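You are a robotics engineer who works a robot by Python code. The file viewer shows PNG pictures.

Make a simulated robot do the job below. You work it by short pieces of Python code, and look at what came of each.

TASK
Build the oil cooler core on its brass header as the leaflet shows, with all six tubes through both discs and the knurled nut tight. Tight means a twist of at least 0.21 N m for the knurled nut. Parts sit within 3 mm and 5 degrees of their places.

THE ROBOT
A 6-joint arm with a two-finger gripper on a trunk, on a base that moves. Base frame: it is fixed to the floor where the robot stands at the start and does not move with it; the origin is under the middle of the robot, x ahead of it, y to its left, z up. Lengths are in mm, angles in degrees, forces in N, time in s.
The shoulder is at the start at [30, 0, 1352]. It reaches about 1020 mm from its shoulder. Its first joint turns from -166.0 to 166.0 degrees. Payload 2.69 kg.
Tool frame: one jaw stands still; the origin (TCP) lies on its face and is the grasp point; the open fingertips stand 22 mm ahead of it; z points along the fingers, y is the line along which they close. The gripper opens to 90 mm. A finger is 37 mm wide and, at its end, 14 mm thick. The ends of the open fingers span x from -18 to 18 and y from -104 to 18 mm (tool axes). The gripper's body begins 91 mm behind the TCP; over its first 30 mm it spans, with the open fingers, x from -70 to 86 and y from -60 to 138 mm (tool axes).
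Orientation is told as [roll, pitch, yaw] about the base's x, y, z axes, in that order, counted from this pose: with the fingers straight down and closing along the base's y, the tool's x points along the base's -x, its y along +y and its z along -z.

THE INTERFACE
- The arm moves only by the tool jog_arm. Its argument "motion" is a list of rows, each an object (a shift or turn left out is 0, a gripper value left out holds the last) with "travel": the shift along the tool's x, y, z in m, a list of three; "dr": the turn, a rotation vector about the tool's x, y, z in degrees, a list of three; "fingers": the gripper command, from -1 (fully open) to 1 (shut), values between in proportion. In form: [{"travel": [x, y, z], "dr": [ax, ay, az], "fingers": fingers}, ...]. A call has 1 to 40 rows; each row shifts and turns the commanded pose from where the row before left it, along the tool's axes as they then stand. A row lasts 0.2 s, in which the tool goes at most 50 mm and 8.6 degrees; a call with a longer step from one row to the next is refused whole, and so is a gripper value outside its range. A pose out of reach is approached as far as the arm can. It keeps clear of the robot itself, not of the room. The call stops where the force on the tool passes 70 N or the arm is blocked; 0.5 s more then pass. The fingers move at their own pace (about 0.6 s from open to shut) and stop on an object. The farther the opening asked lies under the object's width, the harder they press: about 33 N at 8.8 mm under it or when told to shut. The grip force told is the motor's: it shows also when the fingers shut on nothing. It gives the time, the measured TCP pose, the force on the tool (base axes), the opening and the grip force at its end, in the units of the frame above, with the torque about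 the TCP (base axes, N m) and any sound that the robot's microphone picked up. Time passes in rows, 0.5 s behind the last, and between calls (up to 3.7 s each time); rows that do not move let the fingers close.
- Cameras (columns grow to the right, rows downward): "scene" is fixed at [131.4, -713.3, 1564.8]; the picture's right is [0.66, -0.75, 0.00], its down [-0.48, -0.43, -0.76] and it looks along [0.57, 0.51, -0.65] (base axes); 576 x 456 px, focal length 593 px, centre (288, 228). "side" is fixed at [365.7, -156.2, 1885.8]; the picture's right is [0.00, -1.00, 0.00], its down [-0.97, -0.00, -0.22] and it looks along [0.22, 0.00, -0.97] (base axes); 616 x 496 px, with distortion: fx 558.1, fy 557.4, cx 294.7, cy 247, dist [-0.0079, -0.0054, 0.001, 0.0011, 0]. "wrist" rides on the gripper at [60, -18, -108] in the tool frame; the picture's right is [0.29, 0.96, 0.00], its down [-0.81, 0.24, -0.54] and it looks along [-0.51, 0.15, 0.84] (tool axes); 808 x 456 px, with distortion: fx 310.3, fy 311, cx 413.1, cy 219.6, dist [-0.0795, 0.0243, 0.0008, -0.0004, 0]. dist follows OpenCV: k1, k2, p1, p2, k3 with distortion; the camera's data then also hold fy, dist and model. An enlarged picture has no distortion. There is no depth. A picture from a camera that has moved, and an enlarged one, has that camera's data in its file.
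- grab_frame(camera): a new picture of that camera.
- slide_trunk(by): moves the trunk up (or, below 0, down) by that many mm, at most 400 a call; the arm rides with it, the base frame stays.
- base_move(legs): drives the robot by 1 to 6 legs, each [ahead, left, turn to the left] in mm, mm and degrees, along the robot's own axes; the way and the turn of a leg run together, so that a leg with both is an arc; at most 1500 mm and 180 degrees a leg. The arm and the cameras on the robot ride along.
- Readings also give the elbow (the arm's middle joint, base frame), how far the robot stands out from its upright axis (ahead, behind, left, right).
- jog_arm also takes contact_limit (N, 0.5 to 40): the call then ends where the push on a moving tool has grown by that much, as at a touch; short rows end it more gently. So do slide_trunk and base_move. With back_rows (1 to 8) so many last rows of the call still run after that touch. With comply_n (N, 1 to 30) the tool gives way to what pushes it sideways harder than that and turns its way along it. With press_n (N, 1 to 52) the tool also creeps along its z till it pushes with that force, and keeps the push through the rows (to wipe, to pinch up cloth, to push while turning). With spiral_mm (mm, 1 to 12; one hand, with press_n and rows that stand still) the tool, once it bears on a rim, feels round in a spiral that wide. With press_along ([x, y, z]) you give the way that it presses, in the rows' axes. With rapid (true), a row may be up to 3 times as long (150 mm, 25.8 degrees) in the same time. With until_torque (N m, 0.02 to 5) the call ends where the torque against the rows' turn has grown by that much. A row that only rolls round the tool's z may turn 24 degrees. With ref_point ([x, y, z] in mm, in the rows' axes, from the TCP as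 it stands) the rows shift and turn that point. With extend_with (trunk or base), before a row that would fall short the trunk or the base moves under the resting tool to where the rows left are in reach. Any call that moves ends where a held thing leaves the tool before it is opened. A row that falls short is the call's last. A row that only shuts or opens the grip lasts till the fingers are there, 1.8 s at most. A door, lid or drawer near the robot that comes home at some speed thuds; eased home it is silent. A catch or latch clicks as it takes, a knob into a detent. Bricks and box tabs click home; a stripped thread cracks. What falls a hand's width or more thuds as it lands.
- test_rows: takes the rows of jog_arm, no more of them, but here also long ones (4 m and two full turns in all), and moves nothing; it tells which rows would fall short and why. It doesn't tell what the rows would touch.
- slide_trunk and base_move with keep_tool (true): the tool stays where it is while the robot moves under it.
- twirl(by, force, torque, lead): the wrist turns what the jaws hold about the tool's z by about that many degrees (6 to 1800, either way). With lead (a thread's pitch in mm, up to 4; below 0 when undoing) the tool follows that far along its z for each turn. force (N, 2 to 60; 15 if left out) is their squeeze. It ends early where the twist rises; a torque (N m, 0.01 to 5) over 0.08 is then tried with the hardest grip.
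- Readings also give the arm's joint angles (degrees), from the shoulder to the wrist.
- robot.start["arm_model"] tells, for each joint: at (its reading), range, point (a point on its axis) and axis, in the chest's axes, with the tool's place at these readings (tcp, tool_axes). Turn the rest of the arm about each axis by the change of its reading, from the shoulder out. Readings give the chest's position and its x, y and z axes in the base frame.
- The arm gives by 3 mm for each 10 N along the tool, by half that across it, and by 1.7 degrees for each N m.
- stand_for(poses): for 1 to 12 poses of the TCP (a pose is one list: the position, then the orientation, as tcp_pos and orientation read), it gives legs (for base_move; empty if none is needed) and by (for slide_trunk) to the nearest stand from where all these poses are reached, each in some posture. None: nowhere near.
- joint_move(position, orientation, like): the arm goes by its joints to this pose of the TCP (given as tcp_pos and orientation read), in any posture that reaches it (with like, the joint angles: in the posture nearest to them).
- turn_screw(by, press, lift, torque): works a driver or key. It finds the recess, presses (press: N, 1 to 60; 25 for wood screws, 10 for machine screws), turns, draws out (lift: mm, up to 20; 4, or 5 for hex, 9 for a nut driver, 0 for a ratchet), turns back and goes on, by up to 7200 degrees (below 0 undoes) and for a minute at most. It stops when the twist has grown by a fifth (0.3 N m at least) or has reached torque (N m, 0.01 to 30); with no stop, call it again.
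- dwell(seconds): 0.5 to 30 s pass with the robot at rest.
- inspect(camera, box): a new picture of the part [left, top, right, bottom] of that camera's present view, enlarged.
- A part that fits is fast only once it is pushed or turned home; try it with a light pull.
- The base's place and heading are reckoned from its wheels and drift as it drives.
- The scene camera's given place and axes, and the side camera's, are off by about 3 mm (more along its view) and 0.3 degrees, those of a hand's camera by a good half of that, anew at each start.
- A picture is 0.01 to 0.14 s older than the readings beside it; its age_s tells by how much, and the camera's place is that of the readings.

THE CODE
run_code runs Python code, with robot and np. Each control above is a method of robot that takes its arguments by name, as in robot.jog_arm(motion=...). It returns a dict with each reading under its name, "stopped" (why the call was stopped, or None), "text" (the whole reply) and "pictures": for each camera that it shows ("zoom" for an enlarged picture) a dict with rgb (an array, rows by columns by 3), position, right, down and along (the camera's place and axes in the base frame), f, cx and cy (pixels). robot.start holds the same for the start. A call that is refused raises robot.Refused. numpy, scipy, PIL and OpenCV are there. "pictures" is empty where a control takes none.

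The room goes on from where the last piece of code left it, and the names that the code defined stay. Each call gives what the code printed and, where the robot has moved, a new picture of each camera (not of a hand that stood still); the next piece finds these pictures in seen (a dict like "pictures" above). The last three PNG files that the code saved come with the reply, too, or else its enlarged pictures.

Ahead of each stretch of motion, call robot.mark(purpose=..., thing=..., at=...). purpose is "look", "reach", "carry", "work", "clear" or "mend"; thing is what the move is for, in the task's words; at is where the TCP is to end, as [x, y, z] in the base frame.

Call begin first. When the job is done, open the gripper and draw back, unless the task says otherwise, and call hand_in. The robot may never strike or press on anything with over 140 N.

Request:
begin()

```text
The code runs in /workdir/runs/start0.
clock: 0.0
tcp_pos: [239.2, -410.0, 1166.9]
orientation: [0.2, 0.1, 0.0]
ft_force: [-0.5, -0.6, -0.2]
torque: [-0.01, -0.03, 0.0]
gripper_width: 89.9
grasp_force: 0.0
joint angles: [63.1, 26.7, 0.0, 119.9, 0.0, 33.4, -63.1]
elbow: [128.0, -194.8, 1698.6]
trunk travel left (down, up): [-421.0, 119.0]
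robot x, y, heading: [1.2, 1.2, -0.1]
stands out: [330.0, 270.0, 270.0, 517.0]
chest position: [2.9, -1.9, 1351.2]
chest axes: [[1.0, 0.0, -0.0015], [0.0, 1.0, 0.0022], [0.0015, -0.0022, 1.0]]
at 0 s; pictures: scene, wrist, side
```

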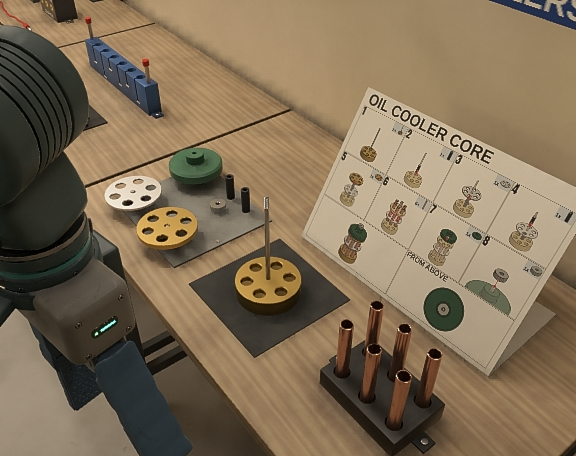

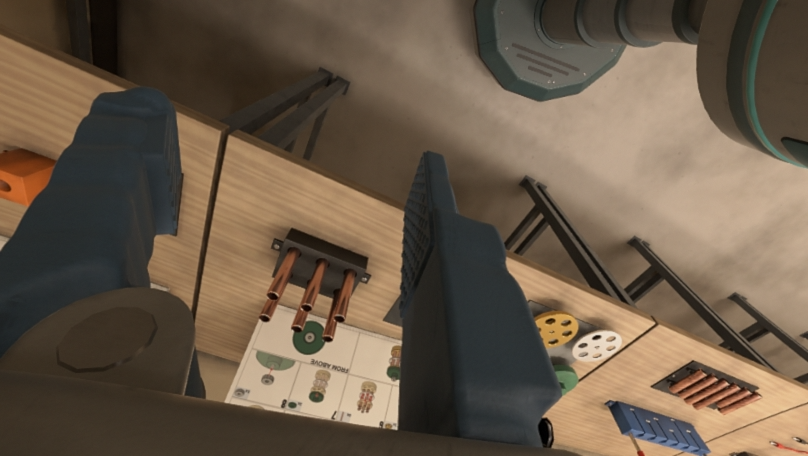

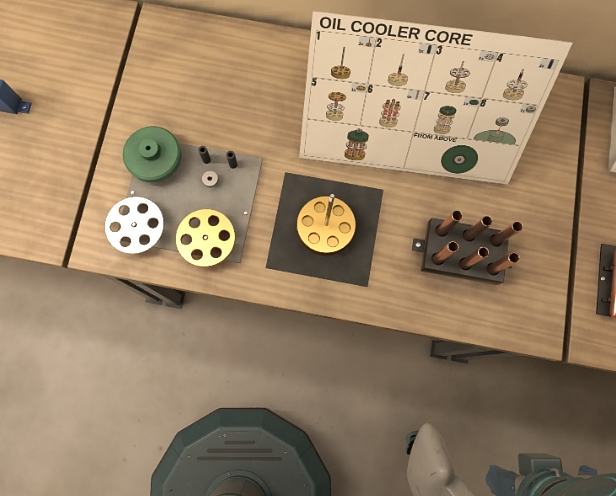

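```python
from PIL import Image
import cv2
print(robot.start.keys())
print(robot.start['arm_model'])
def zoom(cam, box, name=None):
    r = robot.inspect(camera=cam, box=box)
    p = r['pictures']['zoom']
    if name: Image.fromarray(p['rgb']).save(name)
    return p
p=zoom('scene',[300,80,576,380],'a.png')
print(p['rgb'].shape, {k:v for k,v in p.items() if k!='rgb'})
p=zoom('side',[290,0,580,190],'b.png')
p=zoom('side',[90,110,280,280],'c.png')
for c in ['scene','side','wrist']:
    print({k:v for k,v in robot.start['pictures'][c].items() if k!='rgb'})
```

```text
dict_keys(['stopped', 'text', 'clock', 'tcp_pos', 'orientation', 'ft_force', 'torque', 'gripper_width', 'grasp_force', 'joint angles', 'elbow', 'trunk travel left (down, up)', 'robot x, y, heading', 'stands out', 'chest position', 'chest axes', 'pictures', 'arm_model'])
{'at': [63.1, 26.66, 0.0, 119.86, -0.02, 33.41, -63.09], 'range': [[-164.0, 164.0], [-84.0, 118.0], [0.0, 0.0], [2.0, 147.0], [-164.0, 164.0], [-115.0, 115.0], [-172.0, 172.0]], 'point': [[28.2, 2.6, -172.4], [28.0, 2.9, 0.7], [52.5, -45.5, 109.6], [125.8, -190.1, 346.0], [170.7, -278.7, 268.1], [234.6, -404.4, 56.2], [234.7, -404.6, -13.8]], 'axis': [[0.0015, -0.0022, -1.0], [0.8918, 0.4524, 0.0003], [0.0, 0.0, 0.0], [0.8918, 0.4524, 0.0003], [0.2508, -0.4938, -0.8326], [0.8917, 0.4526, 0.0002], [0.0019, -0.0033, -1.0]], 'slides': [False, False, False, False, False, False, False], 'tcp': [235.0, -405.2, -181.8], 'tool_axes': [[-1.0, 0.0, -0.0019], [0.0, 1.0, -0.0033], [0.0019, -0.0033, -1.0]]}
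(456, 576, 3) {'position': array([ 131.4, -713.3, 1564.8]), 'right': array([ 0.6629, -0.7487,  0.    ]), 'down': array([-0.4832, -0.4278, -0.7639]), 'along': array([ 0.5719,  0.5064, -0.6453]), 'f': 901.1, 'cx': 138.2, 'cy': 225.0, 'age_s': 0.054}
{'position': array([ 131.4, -713.3, 1564.8]), 'right': array([ 0.6629, -0.7487,  0.    ]), 'down': array([-0.4832, -0.4278, -0.7639]), 'along': array([ 0.5719,  0.5064, -0.6453]), 'f': 592.8, 'cx': 288.0, 'cy': 228.0, 'age_s': 0.054}
{'position': array([ 365.7, -156.2, 1885.8]), 'right': array([ 0.0028, -1.    ,  0.    ]), 'down': array([-0.9747, -0.0028, -0.2234]), 'along': array([ 2.234e-01,  6.000e-04, -9.747e-01]), 'f': 558.1, 'cx': 294.7, 'cy': 247.0, 'fy': 557.4, 'dist': array([-0.0079, -0.0054,  0.001 ,  0.0011,  0.    ]), 'model': 'radial', 'age_s': 0.049}
{'position': array([ 179.3, -428.3, 1274.1]), 'right': array([-0.2897,  0.9571,  0.0012]), 'down': array([0.8083, 0.2441, 0.5358]), 'along': array([ 0.5125,  0.1562, -0.8444]), 'f': 310.3, 'cx': 413.1, 'cy': 219.6, 'fy': 311.0, 'dist': array([-0.0795,  0.0243,  0.0008, -0.0004,  0.    ]), 'model': 'radial', 'age_s': 0.05}
at 0 s; pictures: a.png, b.png, c.png
```

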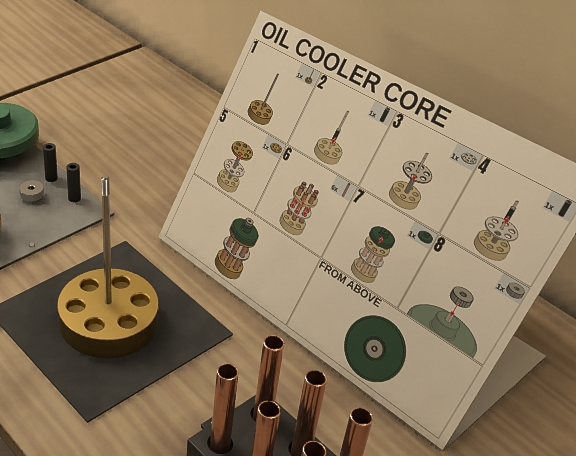

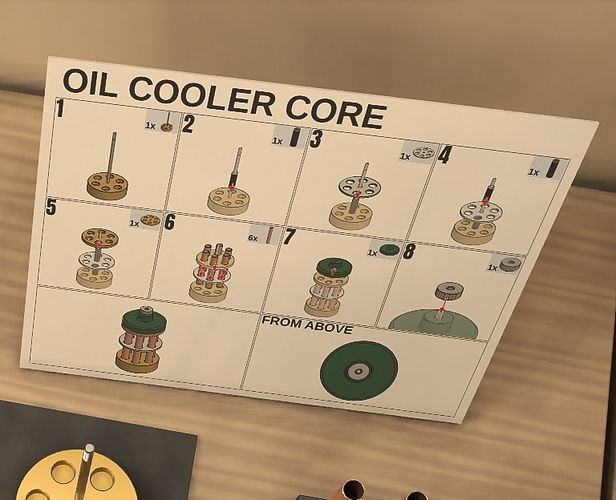

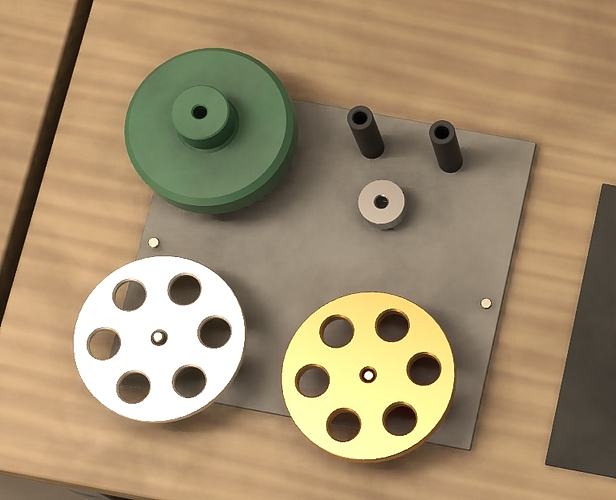

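```python
def grid(ps, n=2):
    h=max(p.shape[0] for p in ps); w=max(p.shape[1] for p in ps)
    rows=(len(ps)+n-1)//n
    G=np.zeros((h*rows,w*n,3),np.uint8)
    for i,p in enumerate(ps):
        G[(i//n)*h:(i//n)*h+p.shape[0],(i%n)*w:(i%n)*w+p.shape[1]]=p
    return G
def save(a,name): Image.fromarray(a).save(name)
L=[zoom('side',b)['rgb'] for b in [[310,22,412,104],[368,28,470,110],[425,35,527,117],[470,40,572,122]]]
save(grid(L),'a.png')
L=[zoom('side',b)['rgb'] for b in [[300,70,402,152],[350,75,452,157],[410,80,512,162],[455,85,557,167]]]
save(grid(L),'b.png')
L=[zoom('scene',b)['rgb'] for b in [[325,140,421,216],[360,170,456,246],[400,200,496,276],[310,205,406,281]]]
save(grid(L),'c.png')
```

```text
at 0 s; pictures: a.png, b.png, c.png
```

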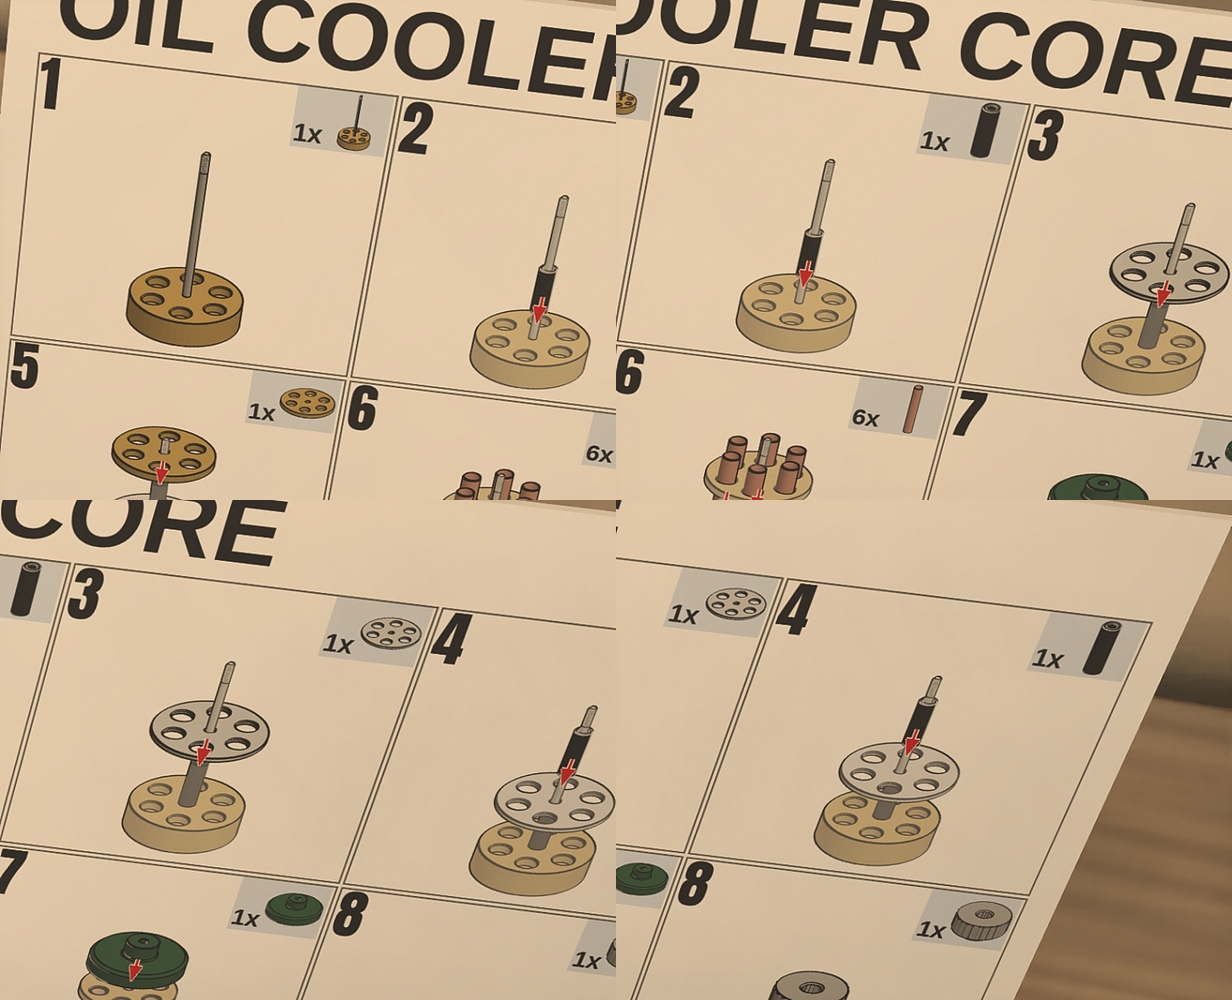

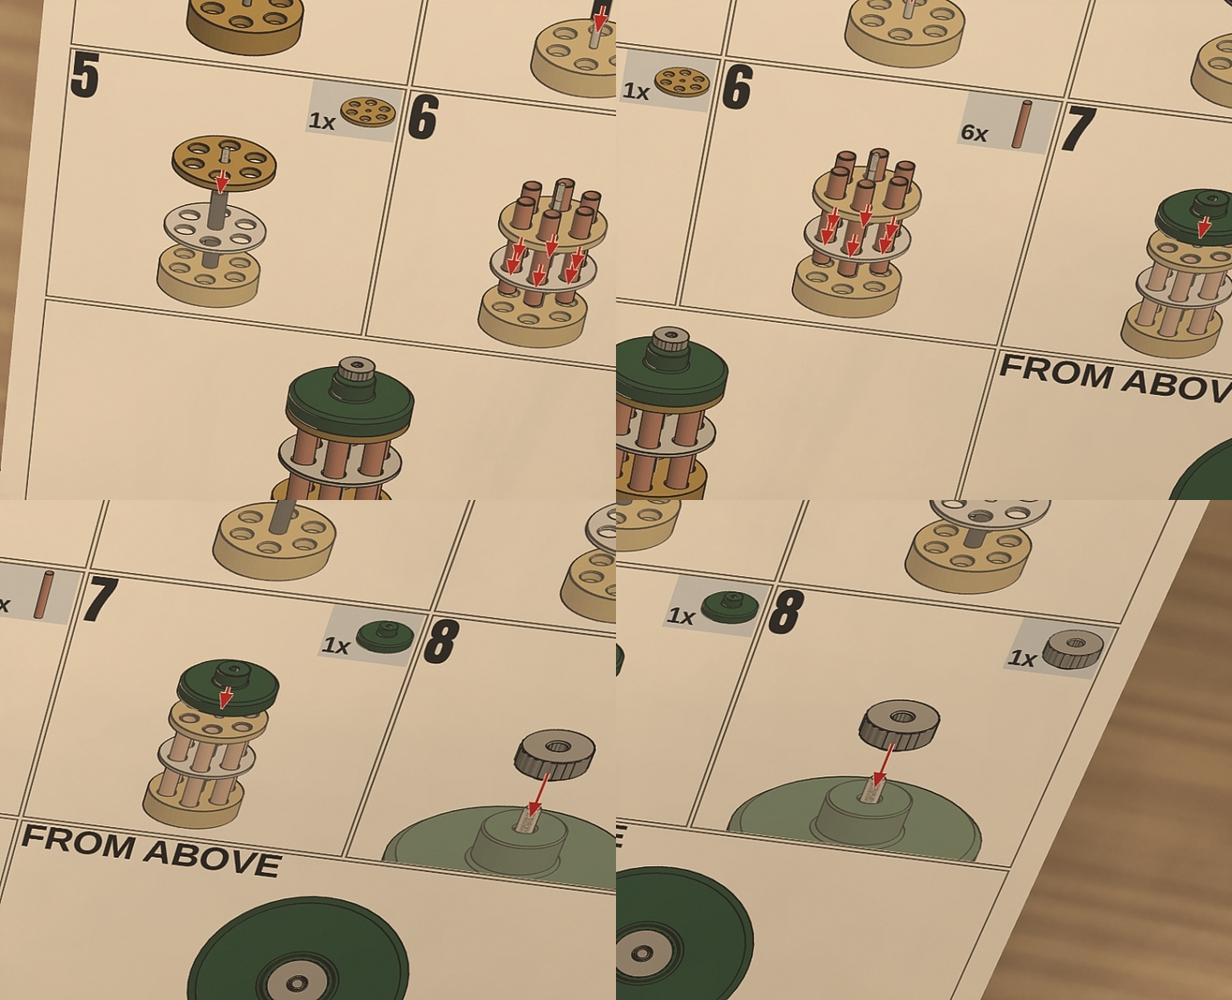

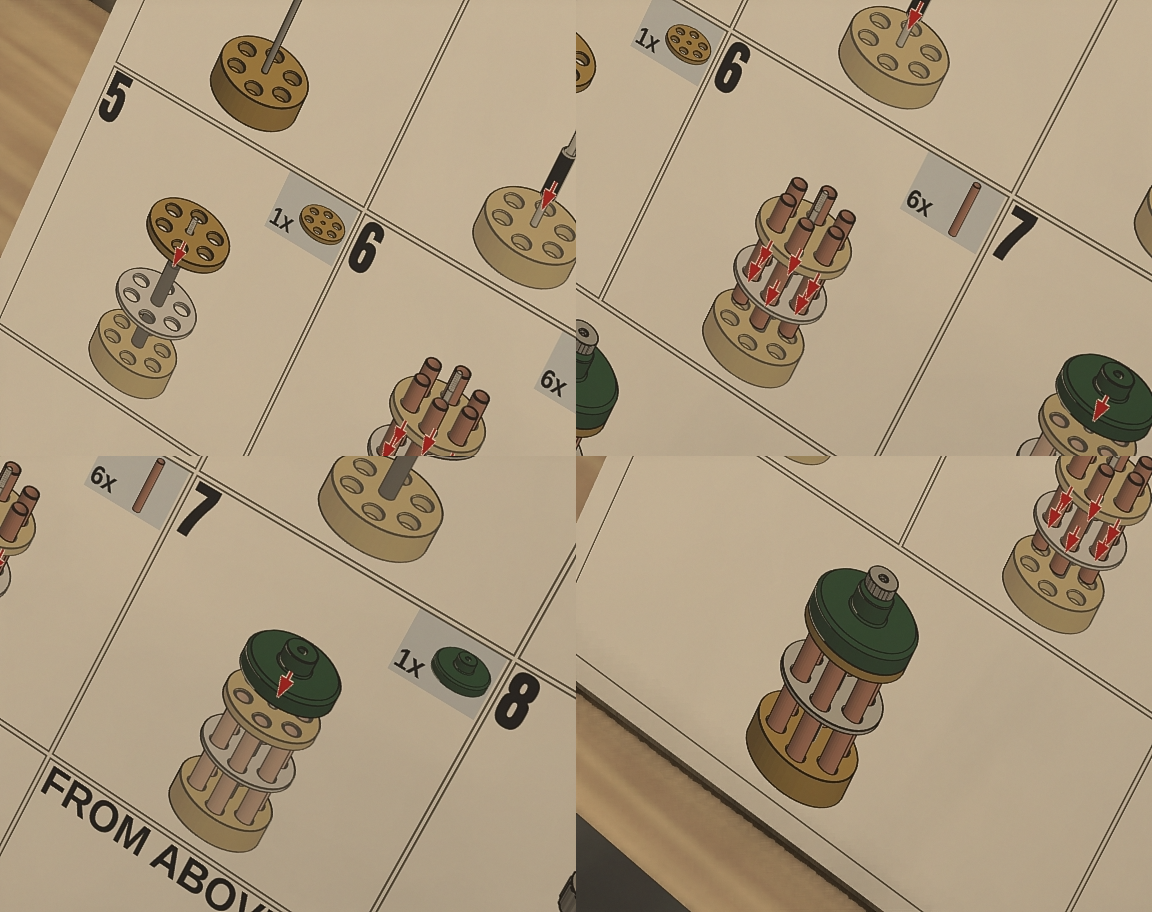

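```python
def zc(cam,u,v,k=6):
    W,H={'scene':(576,456),'side':(616,496),'wrist':(808,456)}[cam]
    w,h=W/k,H/k
    l=int(round(min(max(u-w/2,0),W-w))); t=int(round(min(max(v-h/2,0),H-h)))
    return zoom(cam,[l,t,int(l+round(w)),int(t+round(h))])
Z={}
Z['s_head']=zc('scene',268,285); Z['s_rod']=zc('scene',262,215); Z['s_brass']=zc('scene',168,230); Z['s_alu']=zc('scene',135,197)
Z['s_cap']=zc('scene',196,168); Z['s_nut']=zc('scene',230,198); Z['s_t1']=zc('scene',388,345,4); Z['s_t2']=zc('scene',385,395,4)
Z['d_head']=zc('side',326,222); Z['d_brass']=zc('side',206,238); Z['d_alu']=zc('side',134,226); Z['d_cap']=zc('side',152,154); Z['d_nut']=zc('side',215,165); Z['d_t']=zc('side',470,246,5)
save(grid([Z[k]['rgb'] for k in ['s_head','s_rod','s_brass','s_alu']]),'a.png')
save(grid([Z[k]['rgb'] for k in ['s_cap','s_nut','s_t1','s_t2']]),'b.png')
save(grid([Z[k]['rgb'] for k in ['d_head','d_brass','d_alu','d_cap','d_nut','d_t']],2),'c.png')
for k in Z: print(k,Z[k]['rgb'].shape,Z[k]['f'],Z[k]['cx'],Z[k]['cy'])
```

```text
s_head (456, 576, 3) 3556.8 408.0 -114.0
s_rod (456, 576, 3) 3556.8 444.0 306.0
s_brass (456, 576, 3) 3556.8 1008.0 216.0
s_alu (456, 576, 3) 3556.8 1206.0 414.0
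s_cap (456, 576, 3) 3556.8 840.0 588.0
s_nut (456, 576, 3) 3556.8 636.0 408.0
s_t1 (456, 576, 3) 2371.2 -112.0 -240.0
s_t2 (456, 576, 3) 2371.2 -100.0 -440.0
d_head (500, 616, 3) 3334.7 118.0 396.7
d_brass (500, 616, 3) 3331.9 835.2 301.3
d_alu (500, 616, 3) 3321.1 1263.6 373.0
d_cap (500, 616, 3) 3318.4 1155.6 802.6
d_nut (500, 616, 3) 3326.5 781.0 737.6
d_t (500, 616, 3) 2790.7 -566.3 258.2
at 0 s; pictures: a.png, b.png, c.png
```

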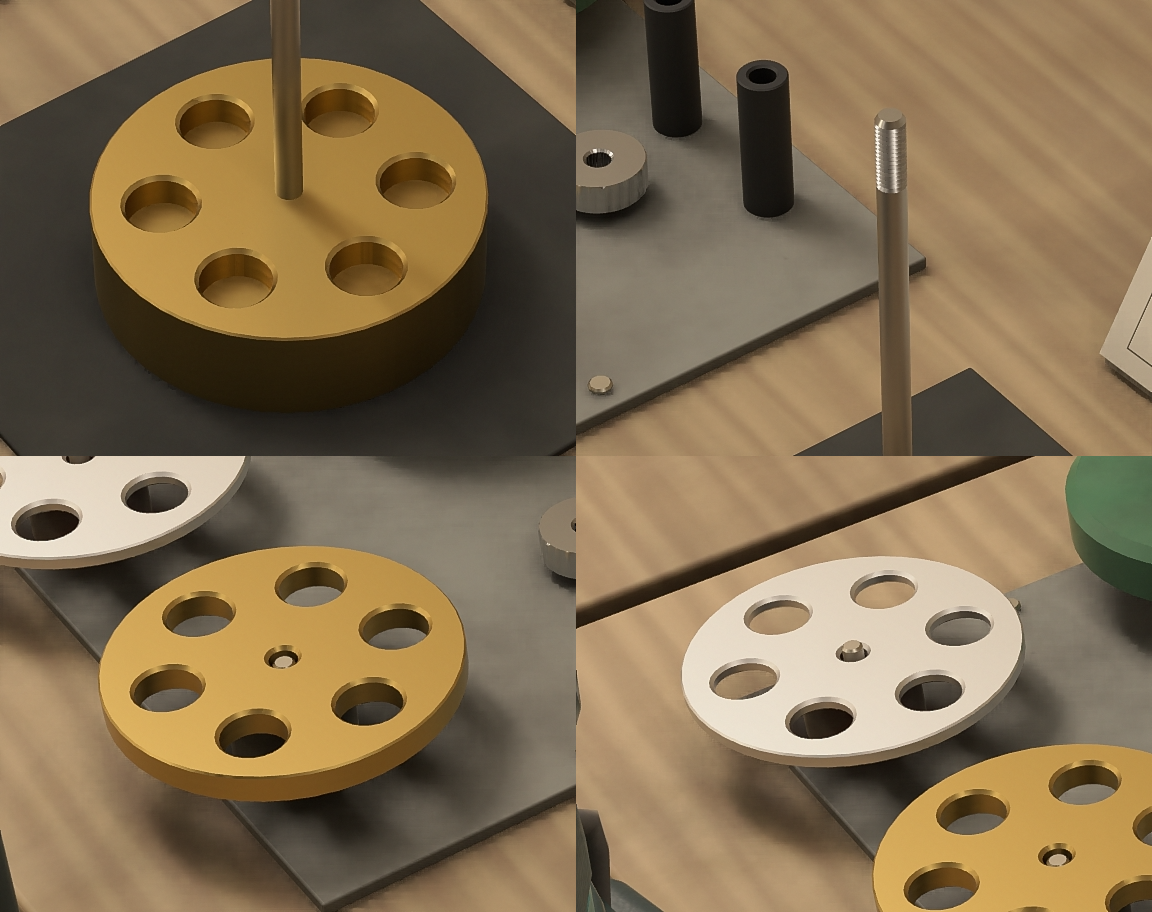

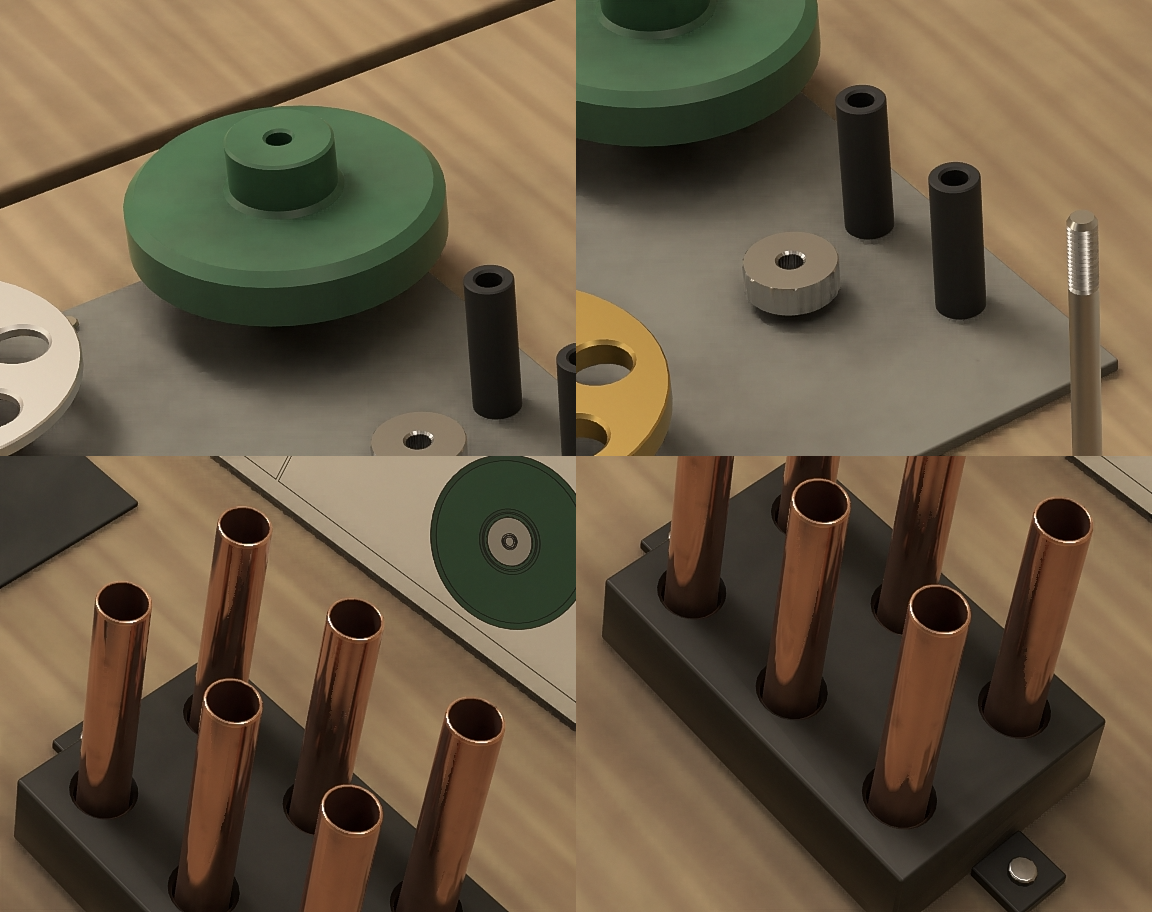

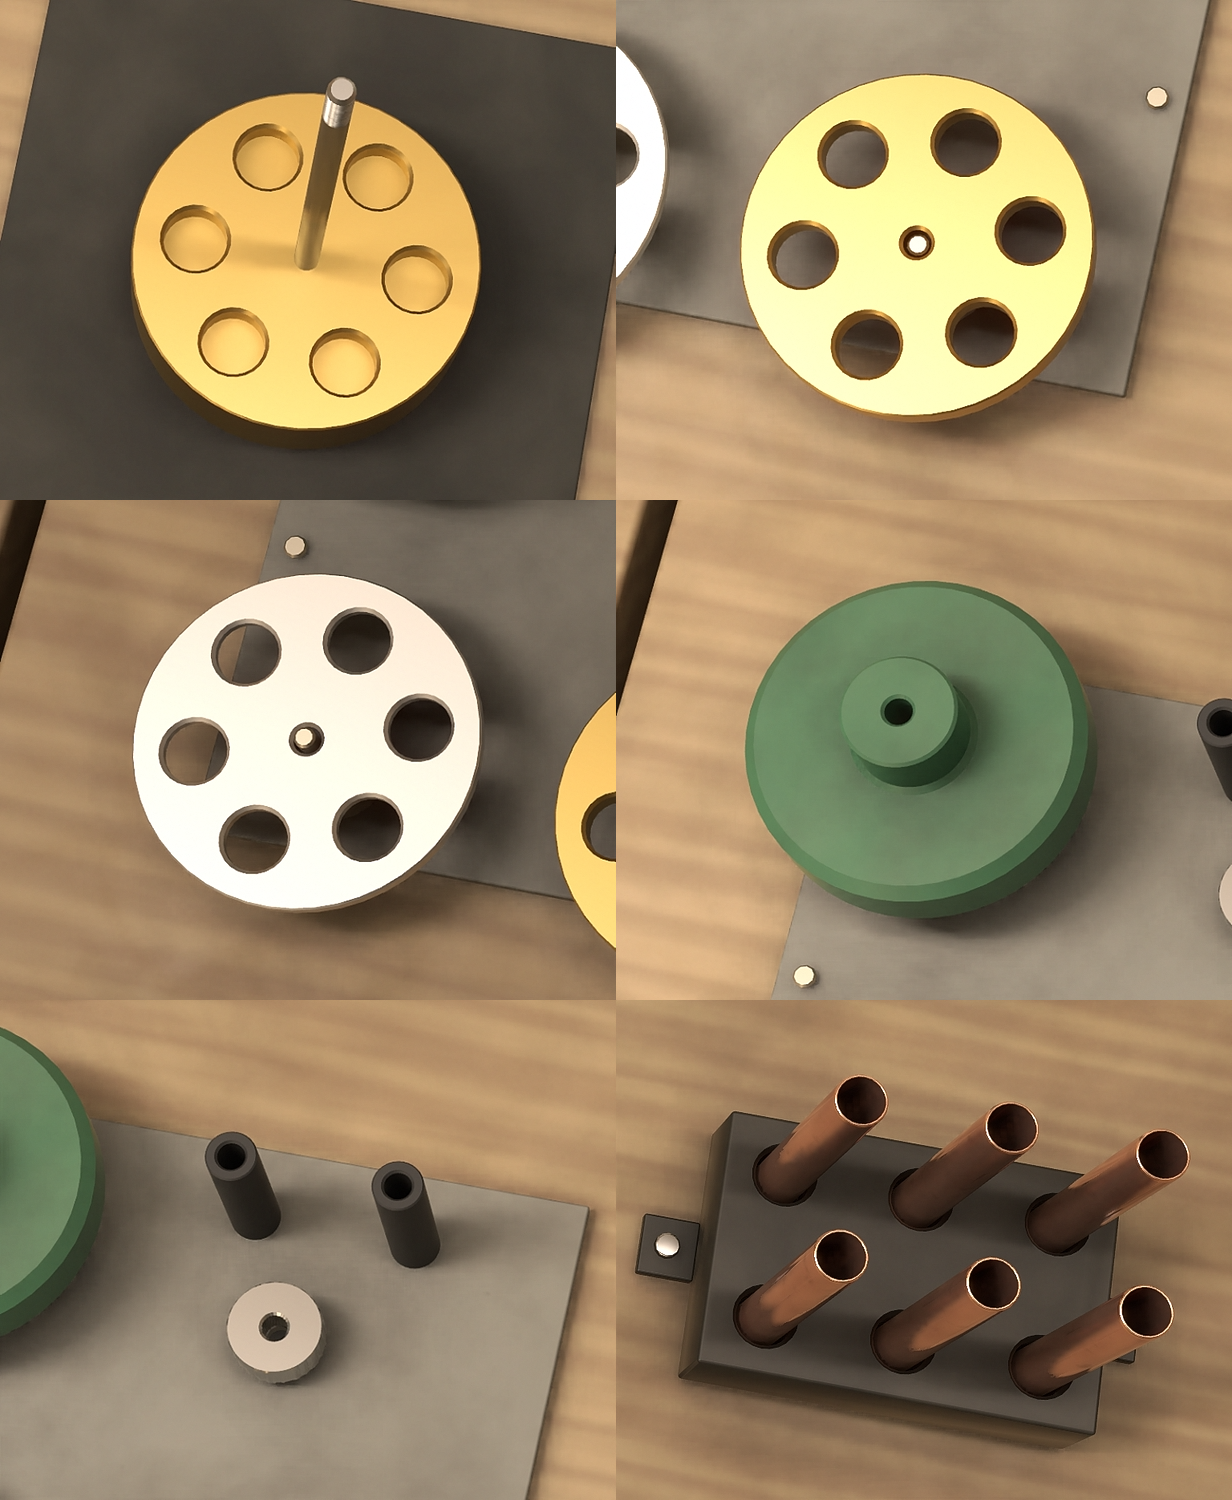

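```python
def ray(p,u,v):
    x=(u-p['cx'])/p['f']; y=(v-p['cy'])/p.get('fy',p['f'])
    if 'dist' in p and p.get('dist') is not None:
        K=np.array([[p['f'],0,p['cx']],[0,p.get('fy',p['f']),p['cy']],[0,0,1]])
        x,y=cv2.undistortPoints(np.array([[[u,v]]],float),K,np.array(p['dist'],float)).ravel()
    d=np.array(p['along'])+x*np.array(p['right'])+y*np.array(p['down'])
    return np.array(p['position'],float), d/np.linalg.norm(d)
def tri(rs):
    A=np.zeros((3,3));b=np.zeros(3)
    for o,d in rs:
        M=np.eye(3)-np.outer(d,d);A+=M;b+=M@o
    X=np.linalg.solve(A,b)
    return X,[float(np.linalg.norm(np.cross(X-o,d))) for o,d in rs]
def proj(p,X):
    X=np.atleast_2d(X)-np.array(p['position'])
    z=X@np.array(p['along']); x=X@np.array(p['right'])/z; y=X@np.array(p['down'])/z
    if p.get('dist') is not None:
        k1,k2,p1,p2,k3=p['dist']; r2=x*x+y*y; g=1+k1*r2+k2*r2*r2+k3*r2**3
        x,y=x*g+2*p1*x*y+p2*(r2+2*x*x), y*g+p1*(r2+2*y*y)+2*p2*x*y
    return np.stack([p['cx']+p['f']*x,p['cy']+p.get('fy',p['f'])*y],1)
def onz(p,u,v,z):
    o,d=ray(p,u,v); return o+d*(z-o[2])/d[2]
np.set_printoptions(precision=2,suppress=True,linewidth=150)
pts={
'rodtop':(('s_rod',890-576,116),('d_head',341,89)),
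'h1':(('s_head',215,121),('d_head',195,239)),
'h2':(('s_head',339,110),('d_head',268,157)),
'h3':(('s_head',416,180),('d_head',378,177)),
'h4':(('s_head',366,265),('d_head',417,279)),
'h5':(('s_head',236,278),('d_head',345,362)),
'h6':(('s_head',161,203),('d_head',233,342)),
'brassc':(('s_brass',283,657-456),('d_brass',917-616,242)),
'aluc':(('s_alu',853-576,651-456),('d_alu',306,739-500)),
'capc':(('s_cap',279,137),('d_cap',898-616,711-500)),
'nutc':(('s_nut',790-576,260),('d_nut',274,326)),
'sp1':(('s_nut',861-576,99),('d_nut',229,156)),
'sp2':(('s_nut',954-576,177),('d_nut',396,186)),
'tA':(('s_t1',245,526-456),('d_t',861-616,100)),
'tB':(('s_t1',355,619-456),('d_t',1011-616,128)),
'tC':(('s_t1',475,720-456),('d_t',1163-616,155)),
'tD':(('s_t1',123,602-456),('d_t',841-616,255)),
'tE':(('s_t1',232,701-456),('d_t',993-616,283)),
'tF':(('s_t1',351,809-456),('d_t',1146-616,312)),
'screw':(('s_rod',600-576,383),('d_brass',1157-616,97)),
'platecorner':(('s_nut',1117-576,360),('d_nut',588,207)),
'rackscrew':None,
'rackc':(('s_t1',19,781-456),('d_t',698-616,360)),
}
P={}
for k,v in pts.items():
    if v is None: continue
    X,e=tri([ray(Z[a],u,w) for a,u,w in v]); P[k]=X; print(k,X,np.round(e,2))
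```

```text
rodtop [ 647.47 -214.88 1023.03] [1.92 1.92]
h1 [ 653.78 -179.04  847.22] [2.53 2.53]
h2 [ 681.41 -202.71  846.95] [2.68 2.68]
h3 [ 674.87 -238.36  846.69] [2.65 2.65]
h4 [ 640.45 -250.35  847.1 ] [2.77 2.77]
h5 [ 612.83 -226.84  847.24] [2.79 2.79]
h6 [ 619.37 -191.11  847.65] [2.62 2.62]
brassc [618.39  15.66 855.8 ] [2.48 2.48]
aluc [644.23 154.18 851.69] [2.11 2.11]
capc [788.38 127.5  885.12] [1.76 1.76]
nutc [744.47  15.03 835.26] [2.53 2.53]
sp1 [790.31  25.74 871.47] [1.93 1.93]
sp2 [779.85 -28.87 871.52] [2.12 2.12]
tA [ 634.95 -436.2   951.47] [2.5 2.5]
tB [ 625.1  -487.67  951.2 ] [2.48 2.48]
tC [ 615.5  -539.52  950.98] [2.65 2.65]
tD [ 579.21 -425.65  952.07] [2.75 2.75]
tE [ 569.57 -477.09  951.85] [2.78 2.78]
tF [ 559.75 -528.74  951.6 ] [2.67 2.67]
screw [676.67 -56.38 821.46] [2.58 2.58]
platecorner [794.05 -87.74 817.57] [2.63 2.63]
rackc [ 562.27 -399.48  847.25] [2.97 2.97]
at 0 s; pictures: none, as the robot has not moved
```

```python
a=zoom('scene',[0,228,288,456]); b=zoom('side',[380,380,616,496])
save(grid([a['rgb'],b['rgb']]),'a.png')
a=zoom('wrist',[0,60,600,400]); b=zoom('wrist',[330,130,600,330])
save(grid([a['rgb'],b['rgb']],1),'b.png')
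s=robot.start['pictures']['side']
for uv in [(66,266),(300,312),(563,360),(300,158),(508,183)]:
    print(uv,onz(s,*uv,815))
print(tri([ray(robot.start['pictures']['scene'],369,88),ray(s,313,12)]))
print(tri([ray(robot.start['pictures']['scene'],303,237),ray(s,300,157)]))
print(tri([ray(robot.start['pictures']['scene'],490,375),ray(s,508,183)]))
for k,c,z,uu in [('d_head',None,847,[(133,261),(480,261)]),('d_brass',None,856,[(741-616,245),(1093-616,245)]),('d_alu',None,852,[(133,245),(480,235)]),('d_cap',None,865,[(745-616,245),(1091-616,235)]),('d_cap',None,885,[(841-616,212),(956-616,212)]),('d_nut',None,835,[(227,326),(322,326)]),('d_nut',None,871,[(205,156),(254,156)]),('d_nut',None,871,[(215,156),(244,156)]),('d_t',None,951,[(836-616,100),(887-616,100)]),('d_head',None,1020,[(326,91),(356,91)]),('d_head',None,847,[(160,239),(231,239)])]:
    print(k,np.linalg.norm(onz(Z[k],*uu[0],z)-onz(Z[k],*uu[1],z)))
```

```text
(66, 266) [571.85 292.31 815.  ]
(300, 312) [ 483.18 -166.05  815.  ]
(563, 360) [ 394.25 -661.09  815.  ]
(300, 158) [ 798.08 -165.81  815.  ]
(508, 183) [ 745.54 -586.55  815.  ]
(array([ 947.89, -183.7 , 1077.36]), [1.4977877023983344, 1.4977877023982822])
(array([ 798.22, -164.53,  814.35]), [2.4872094872966857, 2.487209487296586])
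(array([ 742.96, -584.28,  815.52]), [2.7908446712618526, 2.7908446712620063])
d_head 111.94507528333372
d_brass 112.05198222886561
d_alu 111.68054790989913
d_cap 113.4663764038971
d_cap 37.09662738137951
d_nut 31.68701373658785
d_nut 15.976491903376447
d_nut 9.455474799957468
d_t 17.757678119440303
d_head 8.162723393732819
d_head 22.94020257611345
at 0 s; pictures: a.png, b.png
```

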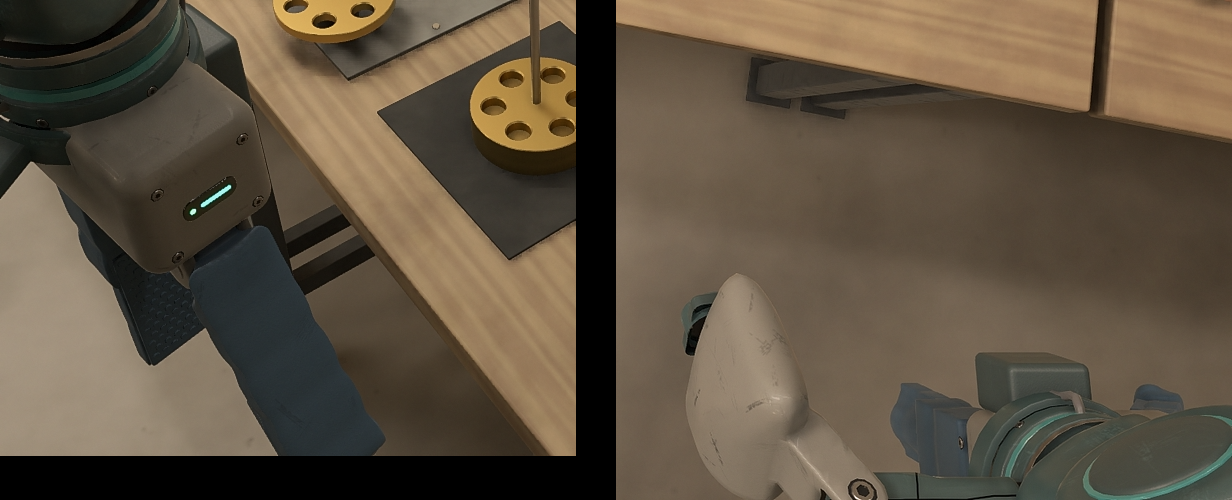

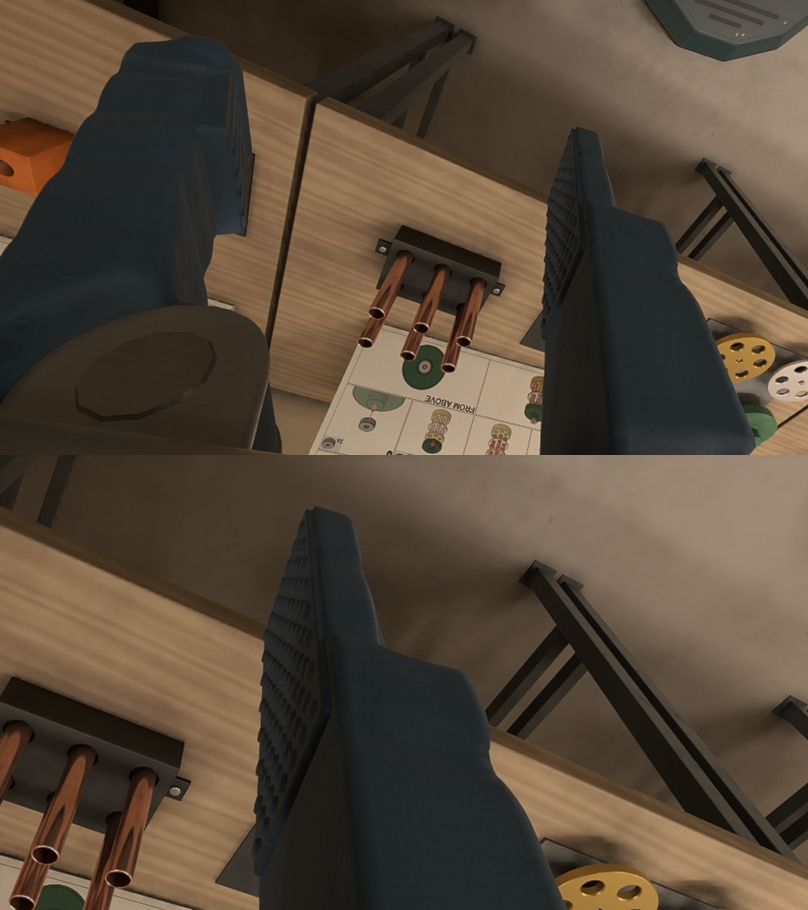

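```python
from scipy.ndimage import map_coordinates, gaussian_filter
from scipy.optimize import least_squares
from scipy.spatial.transform import Rotation as Rot, Slerp
def circ(c,r,th,n=None):
    c=np.array(c,float)
    if n is None: e1,e2=np.array([1.,0,0]),np.array([0,1.,0])
    else:
        n=np.array(n,float)/np.linalg.norm(n); e1=np.array([1.,0,0])-n[0]*n; e1/=np.linalg.norm(e1); e2=np.cross(n,e1)
    return c+r*(np.cos(th)[:,None]*e1+np.sin(th)[:,None]*e2)
def smooth(p,s=0.7):
    if '_s' not in p: p['_s']=gaussian_filter(np.sqrt(p['rgb'].astype(float))*16,(s,s,0))
    return p['_s']
def samp(p,uv):
    I=smooth(p)
    return np.stack([map_coordinates(I[...,k],[uv[...,1]-0.5,uv[...,0]-0.5],order=1,mode='nearest') for k in range(3)],-1)
def edges_at(p,uv,nr,band,sign=0,thr=3):
    t=np.arange(-band-0.5,band+0.51,0.25)
    S=samp(p,uv[:,None,:]+t[None,:,None]*nr[:,None,:])
    D=S[:,4:]-S[:,:-4]; tt=t[2:-2]
    G=np.linalg.norm(D,axis=2)
    if sign: G=G*(np.sign(D.sum(2))==sign)
    i=G.argmax(1); ii=np.clip(i,1,len(tt)-2); a=np.arange(len(uv))
    g0,g1,g2=G[a,ii-1],G[a,ii],G[a,ii+1]
    off=np.clip(0.5*(g0-g2)/np.minimum(g0-2*g1+g2,-1e-6),-1,1)*0.25
    H,W=p['rgb'].shape[:2]
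    ok=(i==ii)&(g1>thr)&(uv[:,0]>3)&(uv[:,0]<W-3)&(uv[:,1]>3)&(uv[:,1]<H-3)
    return uv+(tt[ii]+off)[:,None]*nr, ok
def back(p,uv,z):
    x=(uv[:,0]-p['cx'])/p['f']; y=(uv[:,1]-p['cy'])/p.get('fy',p['f'])
    d=np.array(p['along'])+x[:,None]*np.array(p['right'])+y[:,None]*np.array(p['down'])
    o=np.array(p['position']); return o+d*((z-o[2])/d[:,2])[:,None]
def fitcirc(p,c,r,bands=(4,2.5,1.5),sign=0,arc=(0,360),fixr=False,N=120):
    c=np.array(c,float); th=np.radians(np.linspace(arc[0],arc[1],N,endpoint=False))
    for band in bands:
        uv=proj(p,circ(c,r,th)); tg=proj(p,circ(c,r,th+1e-3))-uv
        nr=np.stack([tg[:,1],-tg[:,0]],1); nr/=np.linalg.norm(nr,axis=1)[:,None]
        if np.mean(np.sum(nr*(uv-proj(p,c)),1))<0: nr=-nr
        e,ok=edges_at(p,uv,nr,band,sign); E=back(p,e[ok],c[2])
        sc=np.dot(c-p['position'],p['along'])/p['f']
        f=lambda q:(np.hypot(E[:,0]-q[0],E[:,1]-q[1])-(r if fixr else q[2]))/sc
        s=least_squares(f,[c[0],c[1],r],loss='cauchy',f_scale=0.4)
        c[:2]=s.x[:2]; r=r if fixr else s.x[2]
    return dict(c=c,r=r,uv=proj(p,c)[0],rms=float(np.median(np.abs(s.fun))),n=int(ok.sum()),e=e[ok])
def overlay(p,curves=(),pts=(),k=1):
    im=cv2.resize(p['rgb'],None,fx=k,fy=k,interpolation=cv2.INTER_CUBIC).copy()
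    for X in curves:
        uv=(proj(p,X)*k-0.5)*16
        cv2.polylines(im,[np.clip(uv,-1e6,1e6).astype(np.int32)],False,(0,255,255),1,cv2.LINE_AA,4)
    for uv in pts:
        for q in np.atleast_2d(uv): cv2.circle(im,(int((q[0]*k-0.5)*16),int((q[1]*k-0.5)*16)),10,(255,0,0),-1,cv2.LINE_AA,4)
    return im
TH=np.linspace(0,2*np.pi,73)
seeds={ # picture: [(name,u,v,z,r)]
's_head':[('h%d'%(i+1),u,v,847,11.4) for i,(u,v) in enumerate([(215,121),(339,110),(416,180),(366,265),(236,278),(161,203)])],
'd_head':[('h%d'%(i+1),u,v,847,11.4) for i,(u,v) in enumerate([(195,239),(268,157),(378,177),(417,279),(345,362),(233,342)])],
's_brass':[('b%d'%(i+1),u,v-456,856,11.4) for i,(u,v) in enumerate([(199,614),(311,584),(396,626),(369,701),(253,733),(167,688)])]+[('brassc',283,201,856,5.6)],
'd_brass':[('b%d'%(i+1),u-616,v,856,11.4) for i,(u,v) in enumerate([(803,255),(853,154),(966,142),(1030,231),(981,332),(867,344)])]+[('brassc',301,242,856,5.6)],
's_alu':[('a%d'%(i+1),u-576,v-456,852,11.4) for i,(u,v) in enumerate([(778,615),(884,590),(959,626),(931,692),(821,719),(744,680)])],
'd_alu':[('a%d'%(i+1),u,v-500,852,11.4) for i,(u,v) in enumerate([(194,751),(246,652),(358,640),(419,727),(367,827),(254,839)])],
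's_cap':[('capc',279,137,885,5.0)],'d_cap':[('capc',282,211,885,5.0)],
's_nut':[('nutc',214,260,835,4.8),('sp1',285,99,871.5,8),('sp2',378,177,871.5,8)],
'd_nut':[('nutc',274,326,835,15.7),('sp1',229,156,871.5,4.8),('sp2',396,186,871.5,4.8)],
's_t1':[('t'+n,u,v-456,951.5,8.6) for n,(u,v) in zip('ABCDEF',[(245,526),(355,619),(475,720),(123,602),(232,701),(351,809)])],
'd_t':[('t'+n,u-616,v,951.5,8.6) for n,(u,v) in zip('ABCDEF',[(861,100),(1011,128),(1163,155),(841,255),(993,283),(1146,312)])],
}
OBS=[]; ims={}
for k,L in seeds.items():
    cs=[];es=[]
    for n,u,v,z,r in L:
        f=fitcirc(Z[k],onz(Z[k],u+.5,v+.5,z),r,bands=(2.5,1.5,1.2))
        OBS.append((n,k,f['uv'],f['r'],z)); cs.append(circ(f['c'],f['r'],TH)); es.append(f['e'])
        print(k,n,f['c'],round(f['r'],2),f['uv']-[u,v],round(f['rms'],2),f['n'])
    ims[k]=overlay(Z[k],cs)
save(grid([ims[k] for k in ['s_head','d_head','s_brass','d_brass','s_alu','d_alu']]),'a.png')
save(grid([ims[k] for k in ['s_cap','d_cap','s_nut','d_nut','s_t1','d_t']]),'b.png')
```

```text
s_head h1 [ 651.28 -178.2   847.  ] 11.52 [-0.11  0.18] 0.2 117
s_head h2 [ 678.62 -202.1   847.  ] 11.51 [0.33 0.11] 0.19 110
s_head h3 [ 671.8  -237.82  847.  ] 11.5 [-0.16  0.21] 0.18 109
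s_head h4 [ 637.6  -249.67  847.  ] 11.51 [0.37 0.6 ] 0.16 113
s_head h5 [ 610.24 -225.78  847.  ] 11.51 [-0.02 -0.19] 0.22 114
s_head h6 [ 617.08 -190.04  847.  ] 11.52 [0.16 0.51] 0.19 116
d_head h1 [ 656.14 -180.46  847.  ] 11.47 [ 0.61 -0.02] 0.12 120
d_head h2 [ 683.72 -204.08  847.  ] 11.48 [0.1  0.34] 0.12 118
d_head h3 [ 677.05 -239.76  847.  ] 11.47 [0.22 0.36] 0.12 118
d_head h4 [ 642.81 -251.85  847.  ] 11.47 [0.29 0.48] 0.14 120
d_head h5 [ 615.21 -228.21  847.  ] 11.46 [-0.01  0.58] 0.14 120
d_head h6 [ 621.88 -192.55  847.  ] 11.45 [0.55 0.06] 0.11 120
s_brass b1 [612.01  52.5  856.  ] 11.47 [ 0.01 -0.39] 0.18 111
s_brass b2 [645.03  37.58 856.  ] 11.47 [0.03 0.11] 0.2 118
s_brass b3 [648.88   1.4  856.  ] 11.47 [-0.52  0.26] 0.2 116
s_brass b4 [619.72 -19.85 856.  ] 11.44 [-0.14 -0.1 ] 0.24 110
s_brass b5 [586.68  -4.97 856.  ] 11.43 [-0.07 -0.09] 0.17 117
s_brass b6 [582.82  31.19 856.  ] 11.46 [ 0.59 -0.26] 0.18 116
s_brass brassc [615.86  16.29 856.  ] 5.77 [-0.26 -0.34] 0.19 104
d_brass b1 [616.27  50.65 856.  ] 11.44 [ 0.11 -0.09] 0.11 120
d_brass b2 [649.48  36.17 856.  ] 11.44 [0.13 0.32] 0.14 120
d_brass b3 [653.53   0.13 856.  ] 11.44 [0.05 0.44] 0.15 120
d_brass b4 [624.38 -21.43 856.  ] 11.44 [ 0.5  -0.18] 0.13 120
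d_brass b5 [591.19  -6.92 856.  ] 11.42 [0.37 0.45] 0.12 120
d_brass b6 [587.13  29.1  856.  ] 11.42 [0.02 0.66] 0.1 120
d_brass brassc [620.34  14.62 856.  ] 5.72 [-0.13  0.82] 0.14 120
s_alu a1 [637.81 190.06 852.  ] 11.48 [ 0.22 -0.31] 0.18 109
s_alu a2 [670.76 175.12 852.  ] 11.46 [-0.06 -0.79] 0.14 111
s_alu a3 [674.62 138.99 852.  ] 11.44 [ 0.52 -0.32] 0.2 113
s_alu a4 [645.51 117.81 852.  ] 11.4 [-1.07 -2.  ] 0.23 104
s_alu a5 [612.5  132.73 852.  ] 11.39 [-0.38 -1.51] 0.19 116
s_alu a6 [608.64 168.82 852.  ] 11.45 [ 0.51 -1.37] 0.2 120
d_alu a1 [641.91 189.01 852.  ] 11.41 [0.07 0.15] 0.13 120
d_alu a2 [675.1  174.57 852.  ] 11.43 [0.26 0.37] 0.11 120
d_alu a3 [679.15 138.58 852.  ] 11.43 [0.03 0.7 ] 0.13 120
d_alu a4 [650.01 117.05 852.  ] 11.42 [-0.01  0.52] 0.14 120
d_alu a5 [616.85 131.53 852.  ] 11.41 [0.64 0.28] 0.14 120
d_alu a6 [612.8  167.49 852.  ] 11.4 [0.5  0.25] 0.14 120
s_cap capc [785.56 126.96 885.  ] 4.37 [-0.41  2.19] 0.38 119
d_cap capc [789.81 126.57 885.  ] 4.55 [0.63 0.74] 0.14 120
s_nut nutc [741.39  14.98 835.  ] 4.2 [0.37 1.92] 0.21 119
s_nut sp1 [787.87  25.91 871.5 ] 8.57 [-0.38  0.52] 0.22 111
s_nut sp2 [777.43 -28.71 871.5 ] 8.56 [0.32 0.45] 0.24 103
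d_nut nutc [746.55  13.81 835.  ] 15.68 [0.44 0.98] 0.17 120
d_nut sp1 [791.89  24.13 871.5 ] 4.56 [2.25 0.62] 0.13 120
d_nut sp2 [781.74 -30.5  871.5 ] 4.53 [2.   0.27] 0.12 120
s_t1 tA [ 632.31 -435.24  951.5 ] 8.37 [-0.11 -0.27] 0.18 120
s_t1 tB [ 622.4  -486.89  951.5 ] 8.36 [ 0.43 -0.25] 0.21 120
s_t1 tC [ 612.52 -538.57  951.5 ] 8.39 [ 0.38 -0.43] 0.24 120
s_t1 tD [ 576.98 -424.47  951.5 ] 8.36 [ 0.45 -0.25] 0.19 120
s_t1 tE [ 567.08 -476.17  951.5 ] 8.38 [0.91 0.2 ] 0.21 120
s_t1 tF [ 557.15 -527.84  951.5 ] 8.38 [0.71 0.27] 0.22 120
d_t tA [ 636.99 -437.96  951.5 ] 8.45 [0.6  0.38] 0.14 120
d_t tB [ 627.34 -489.61  951.5 ] 8.44 [ 1.1  -0.47] 0.14 120
d_t tC [ 617.73 -541.25  951.5 ] 8.44 [ 0.28 -0.29] 0.14 120
d_t tD [ 581.41 -427.6   951.5 ] 8.45 [0.5  0.96] 0.12 120
d_t tE [ 571.76 -479.21  951.5 ] 8.42 [0.8  0.81] 0.13 120
d_t tF [ 562.12 -530.84  951.5 ] 8.42 [ 0.85 -0.24] 0.13 120
at 0 s; pictures: a.png, b.png
```

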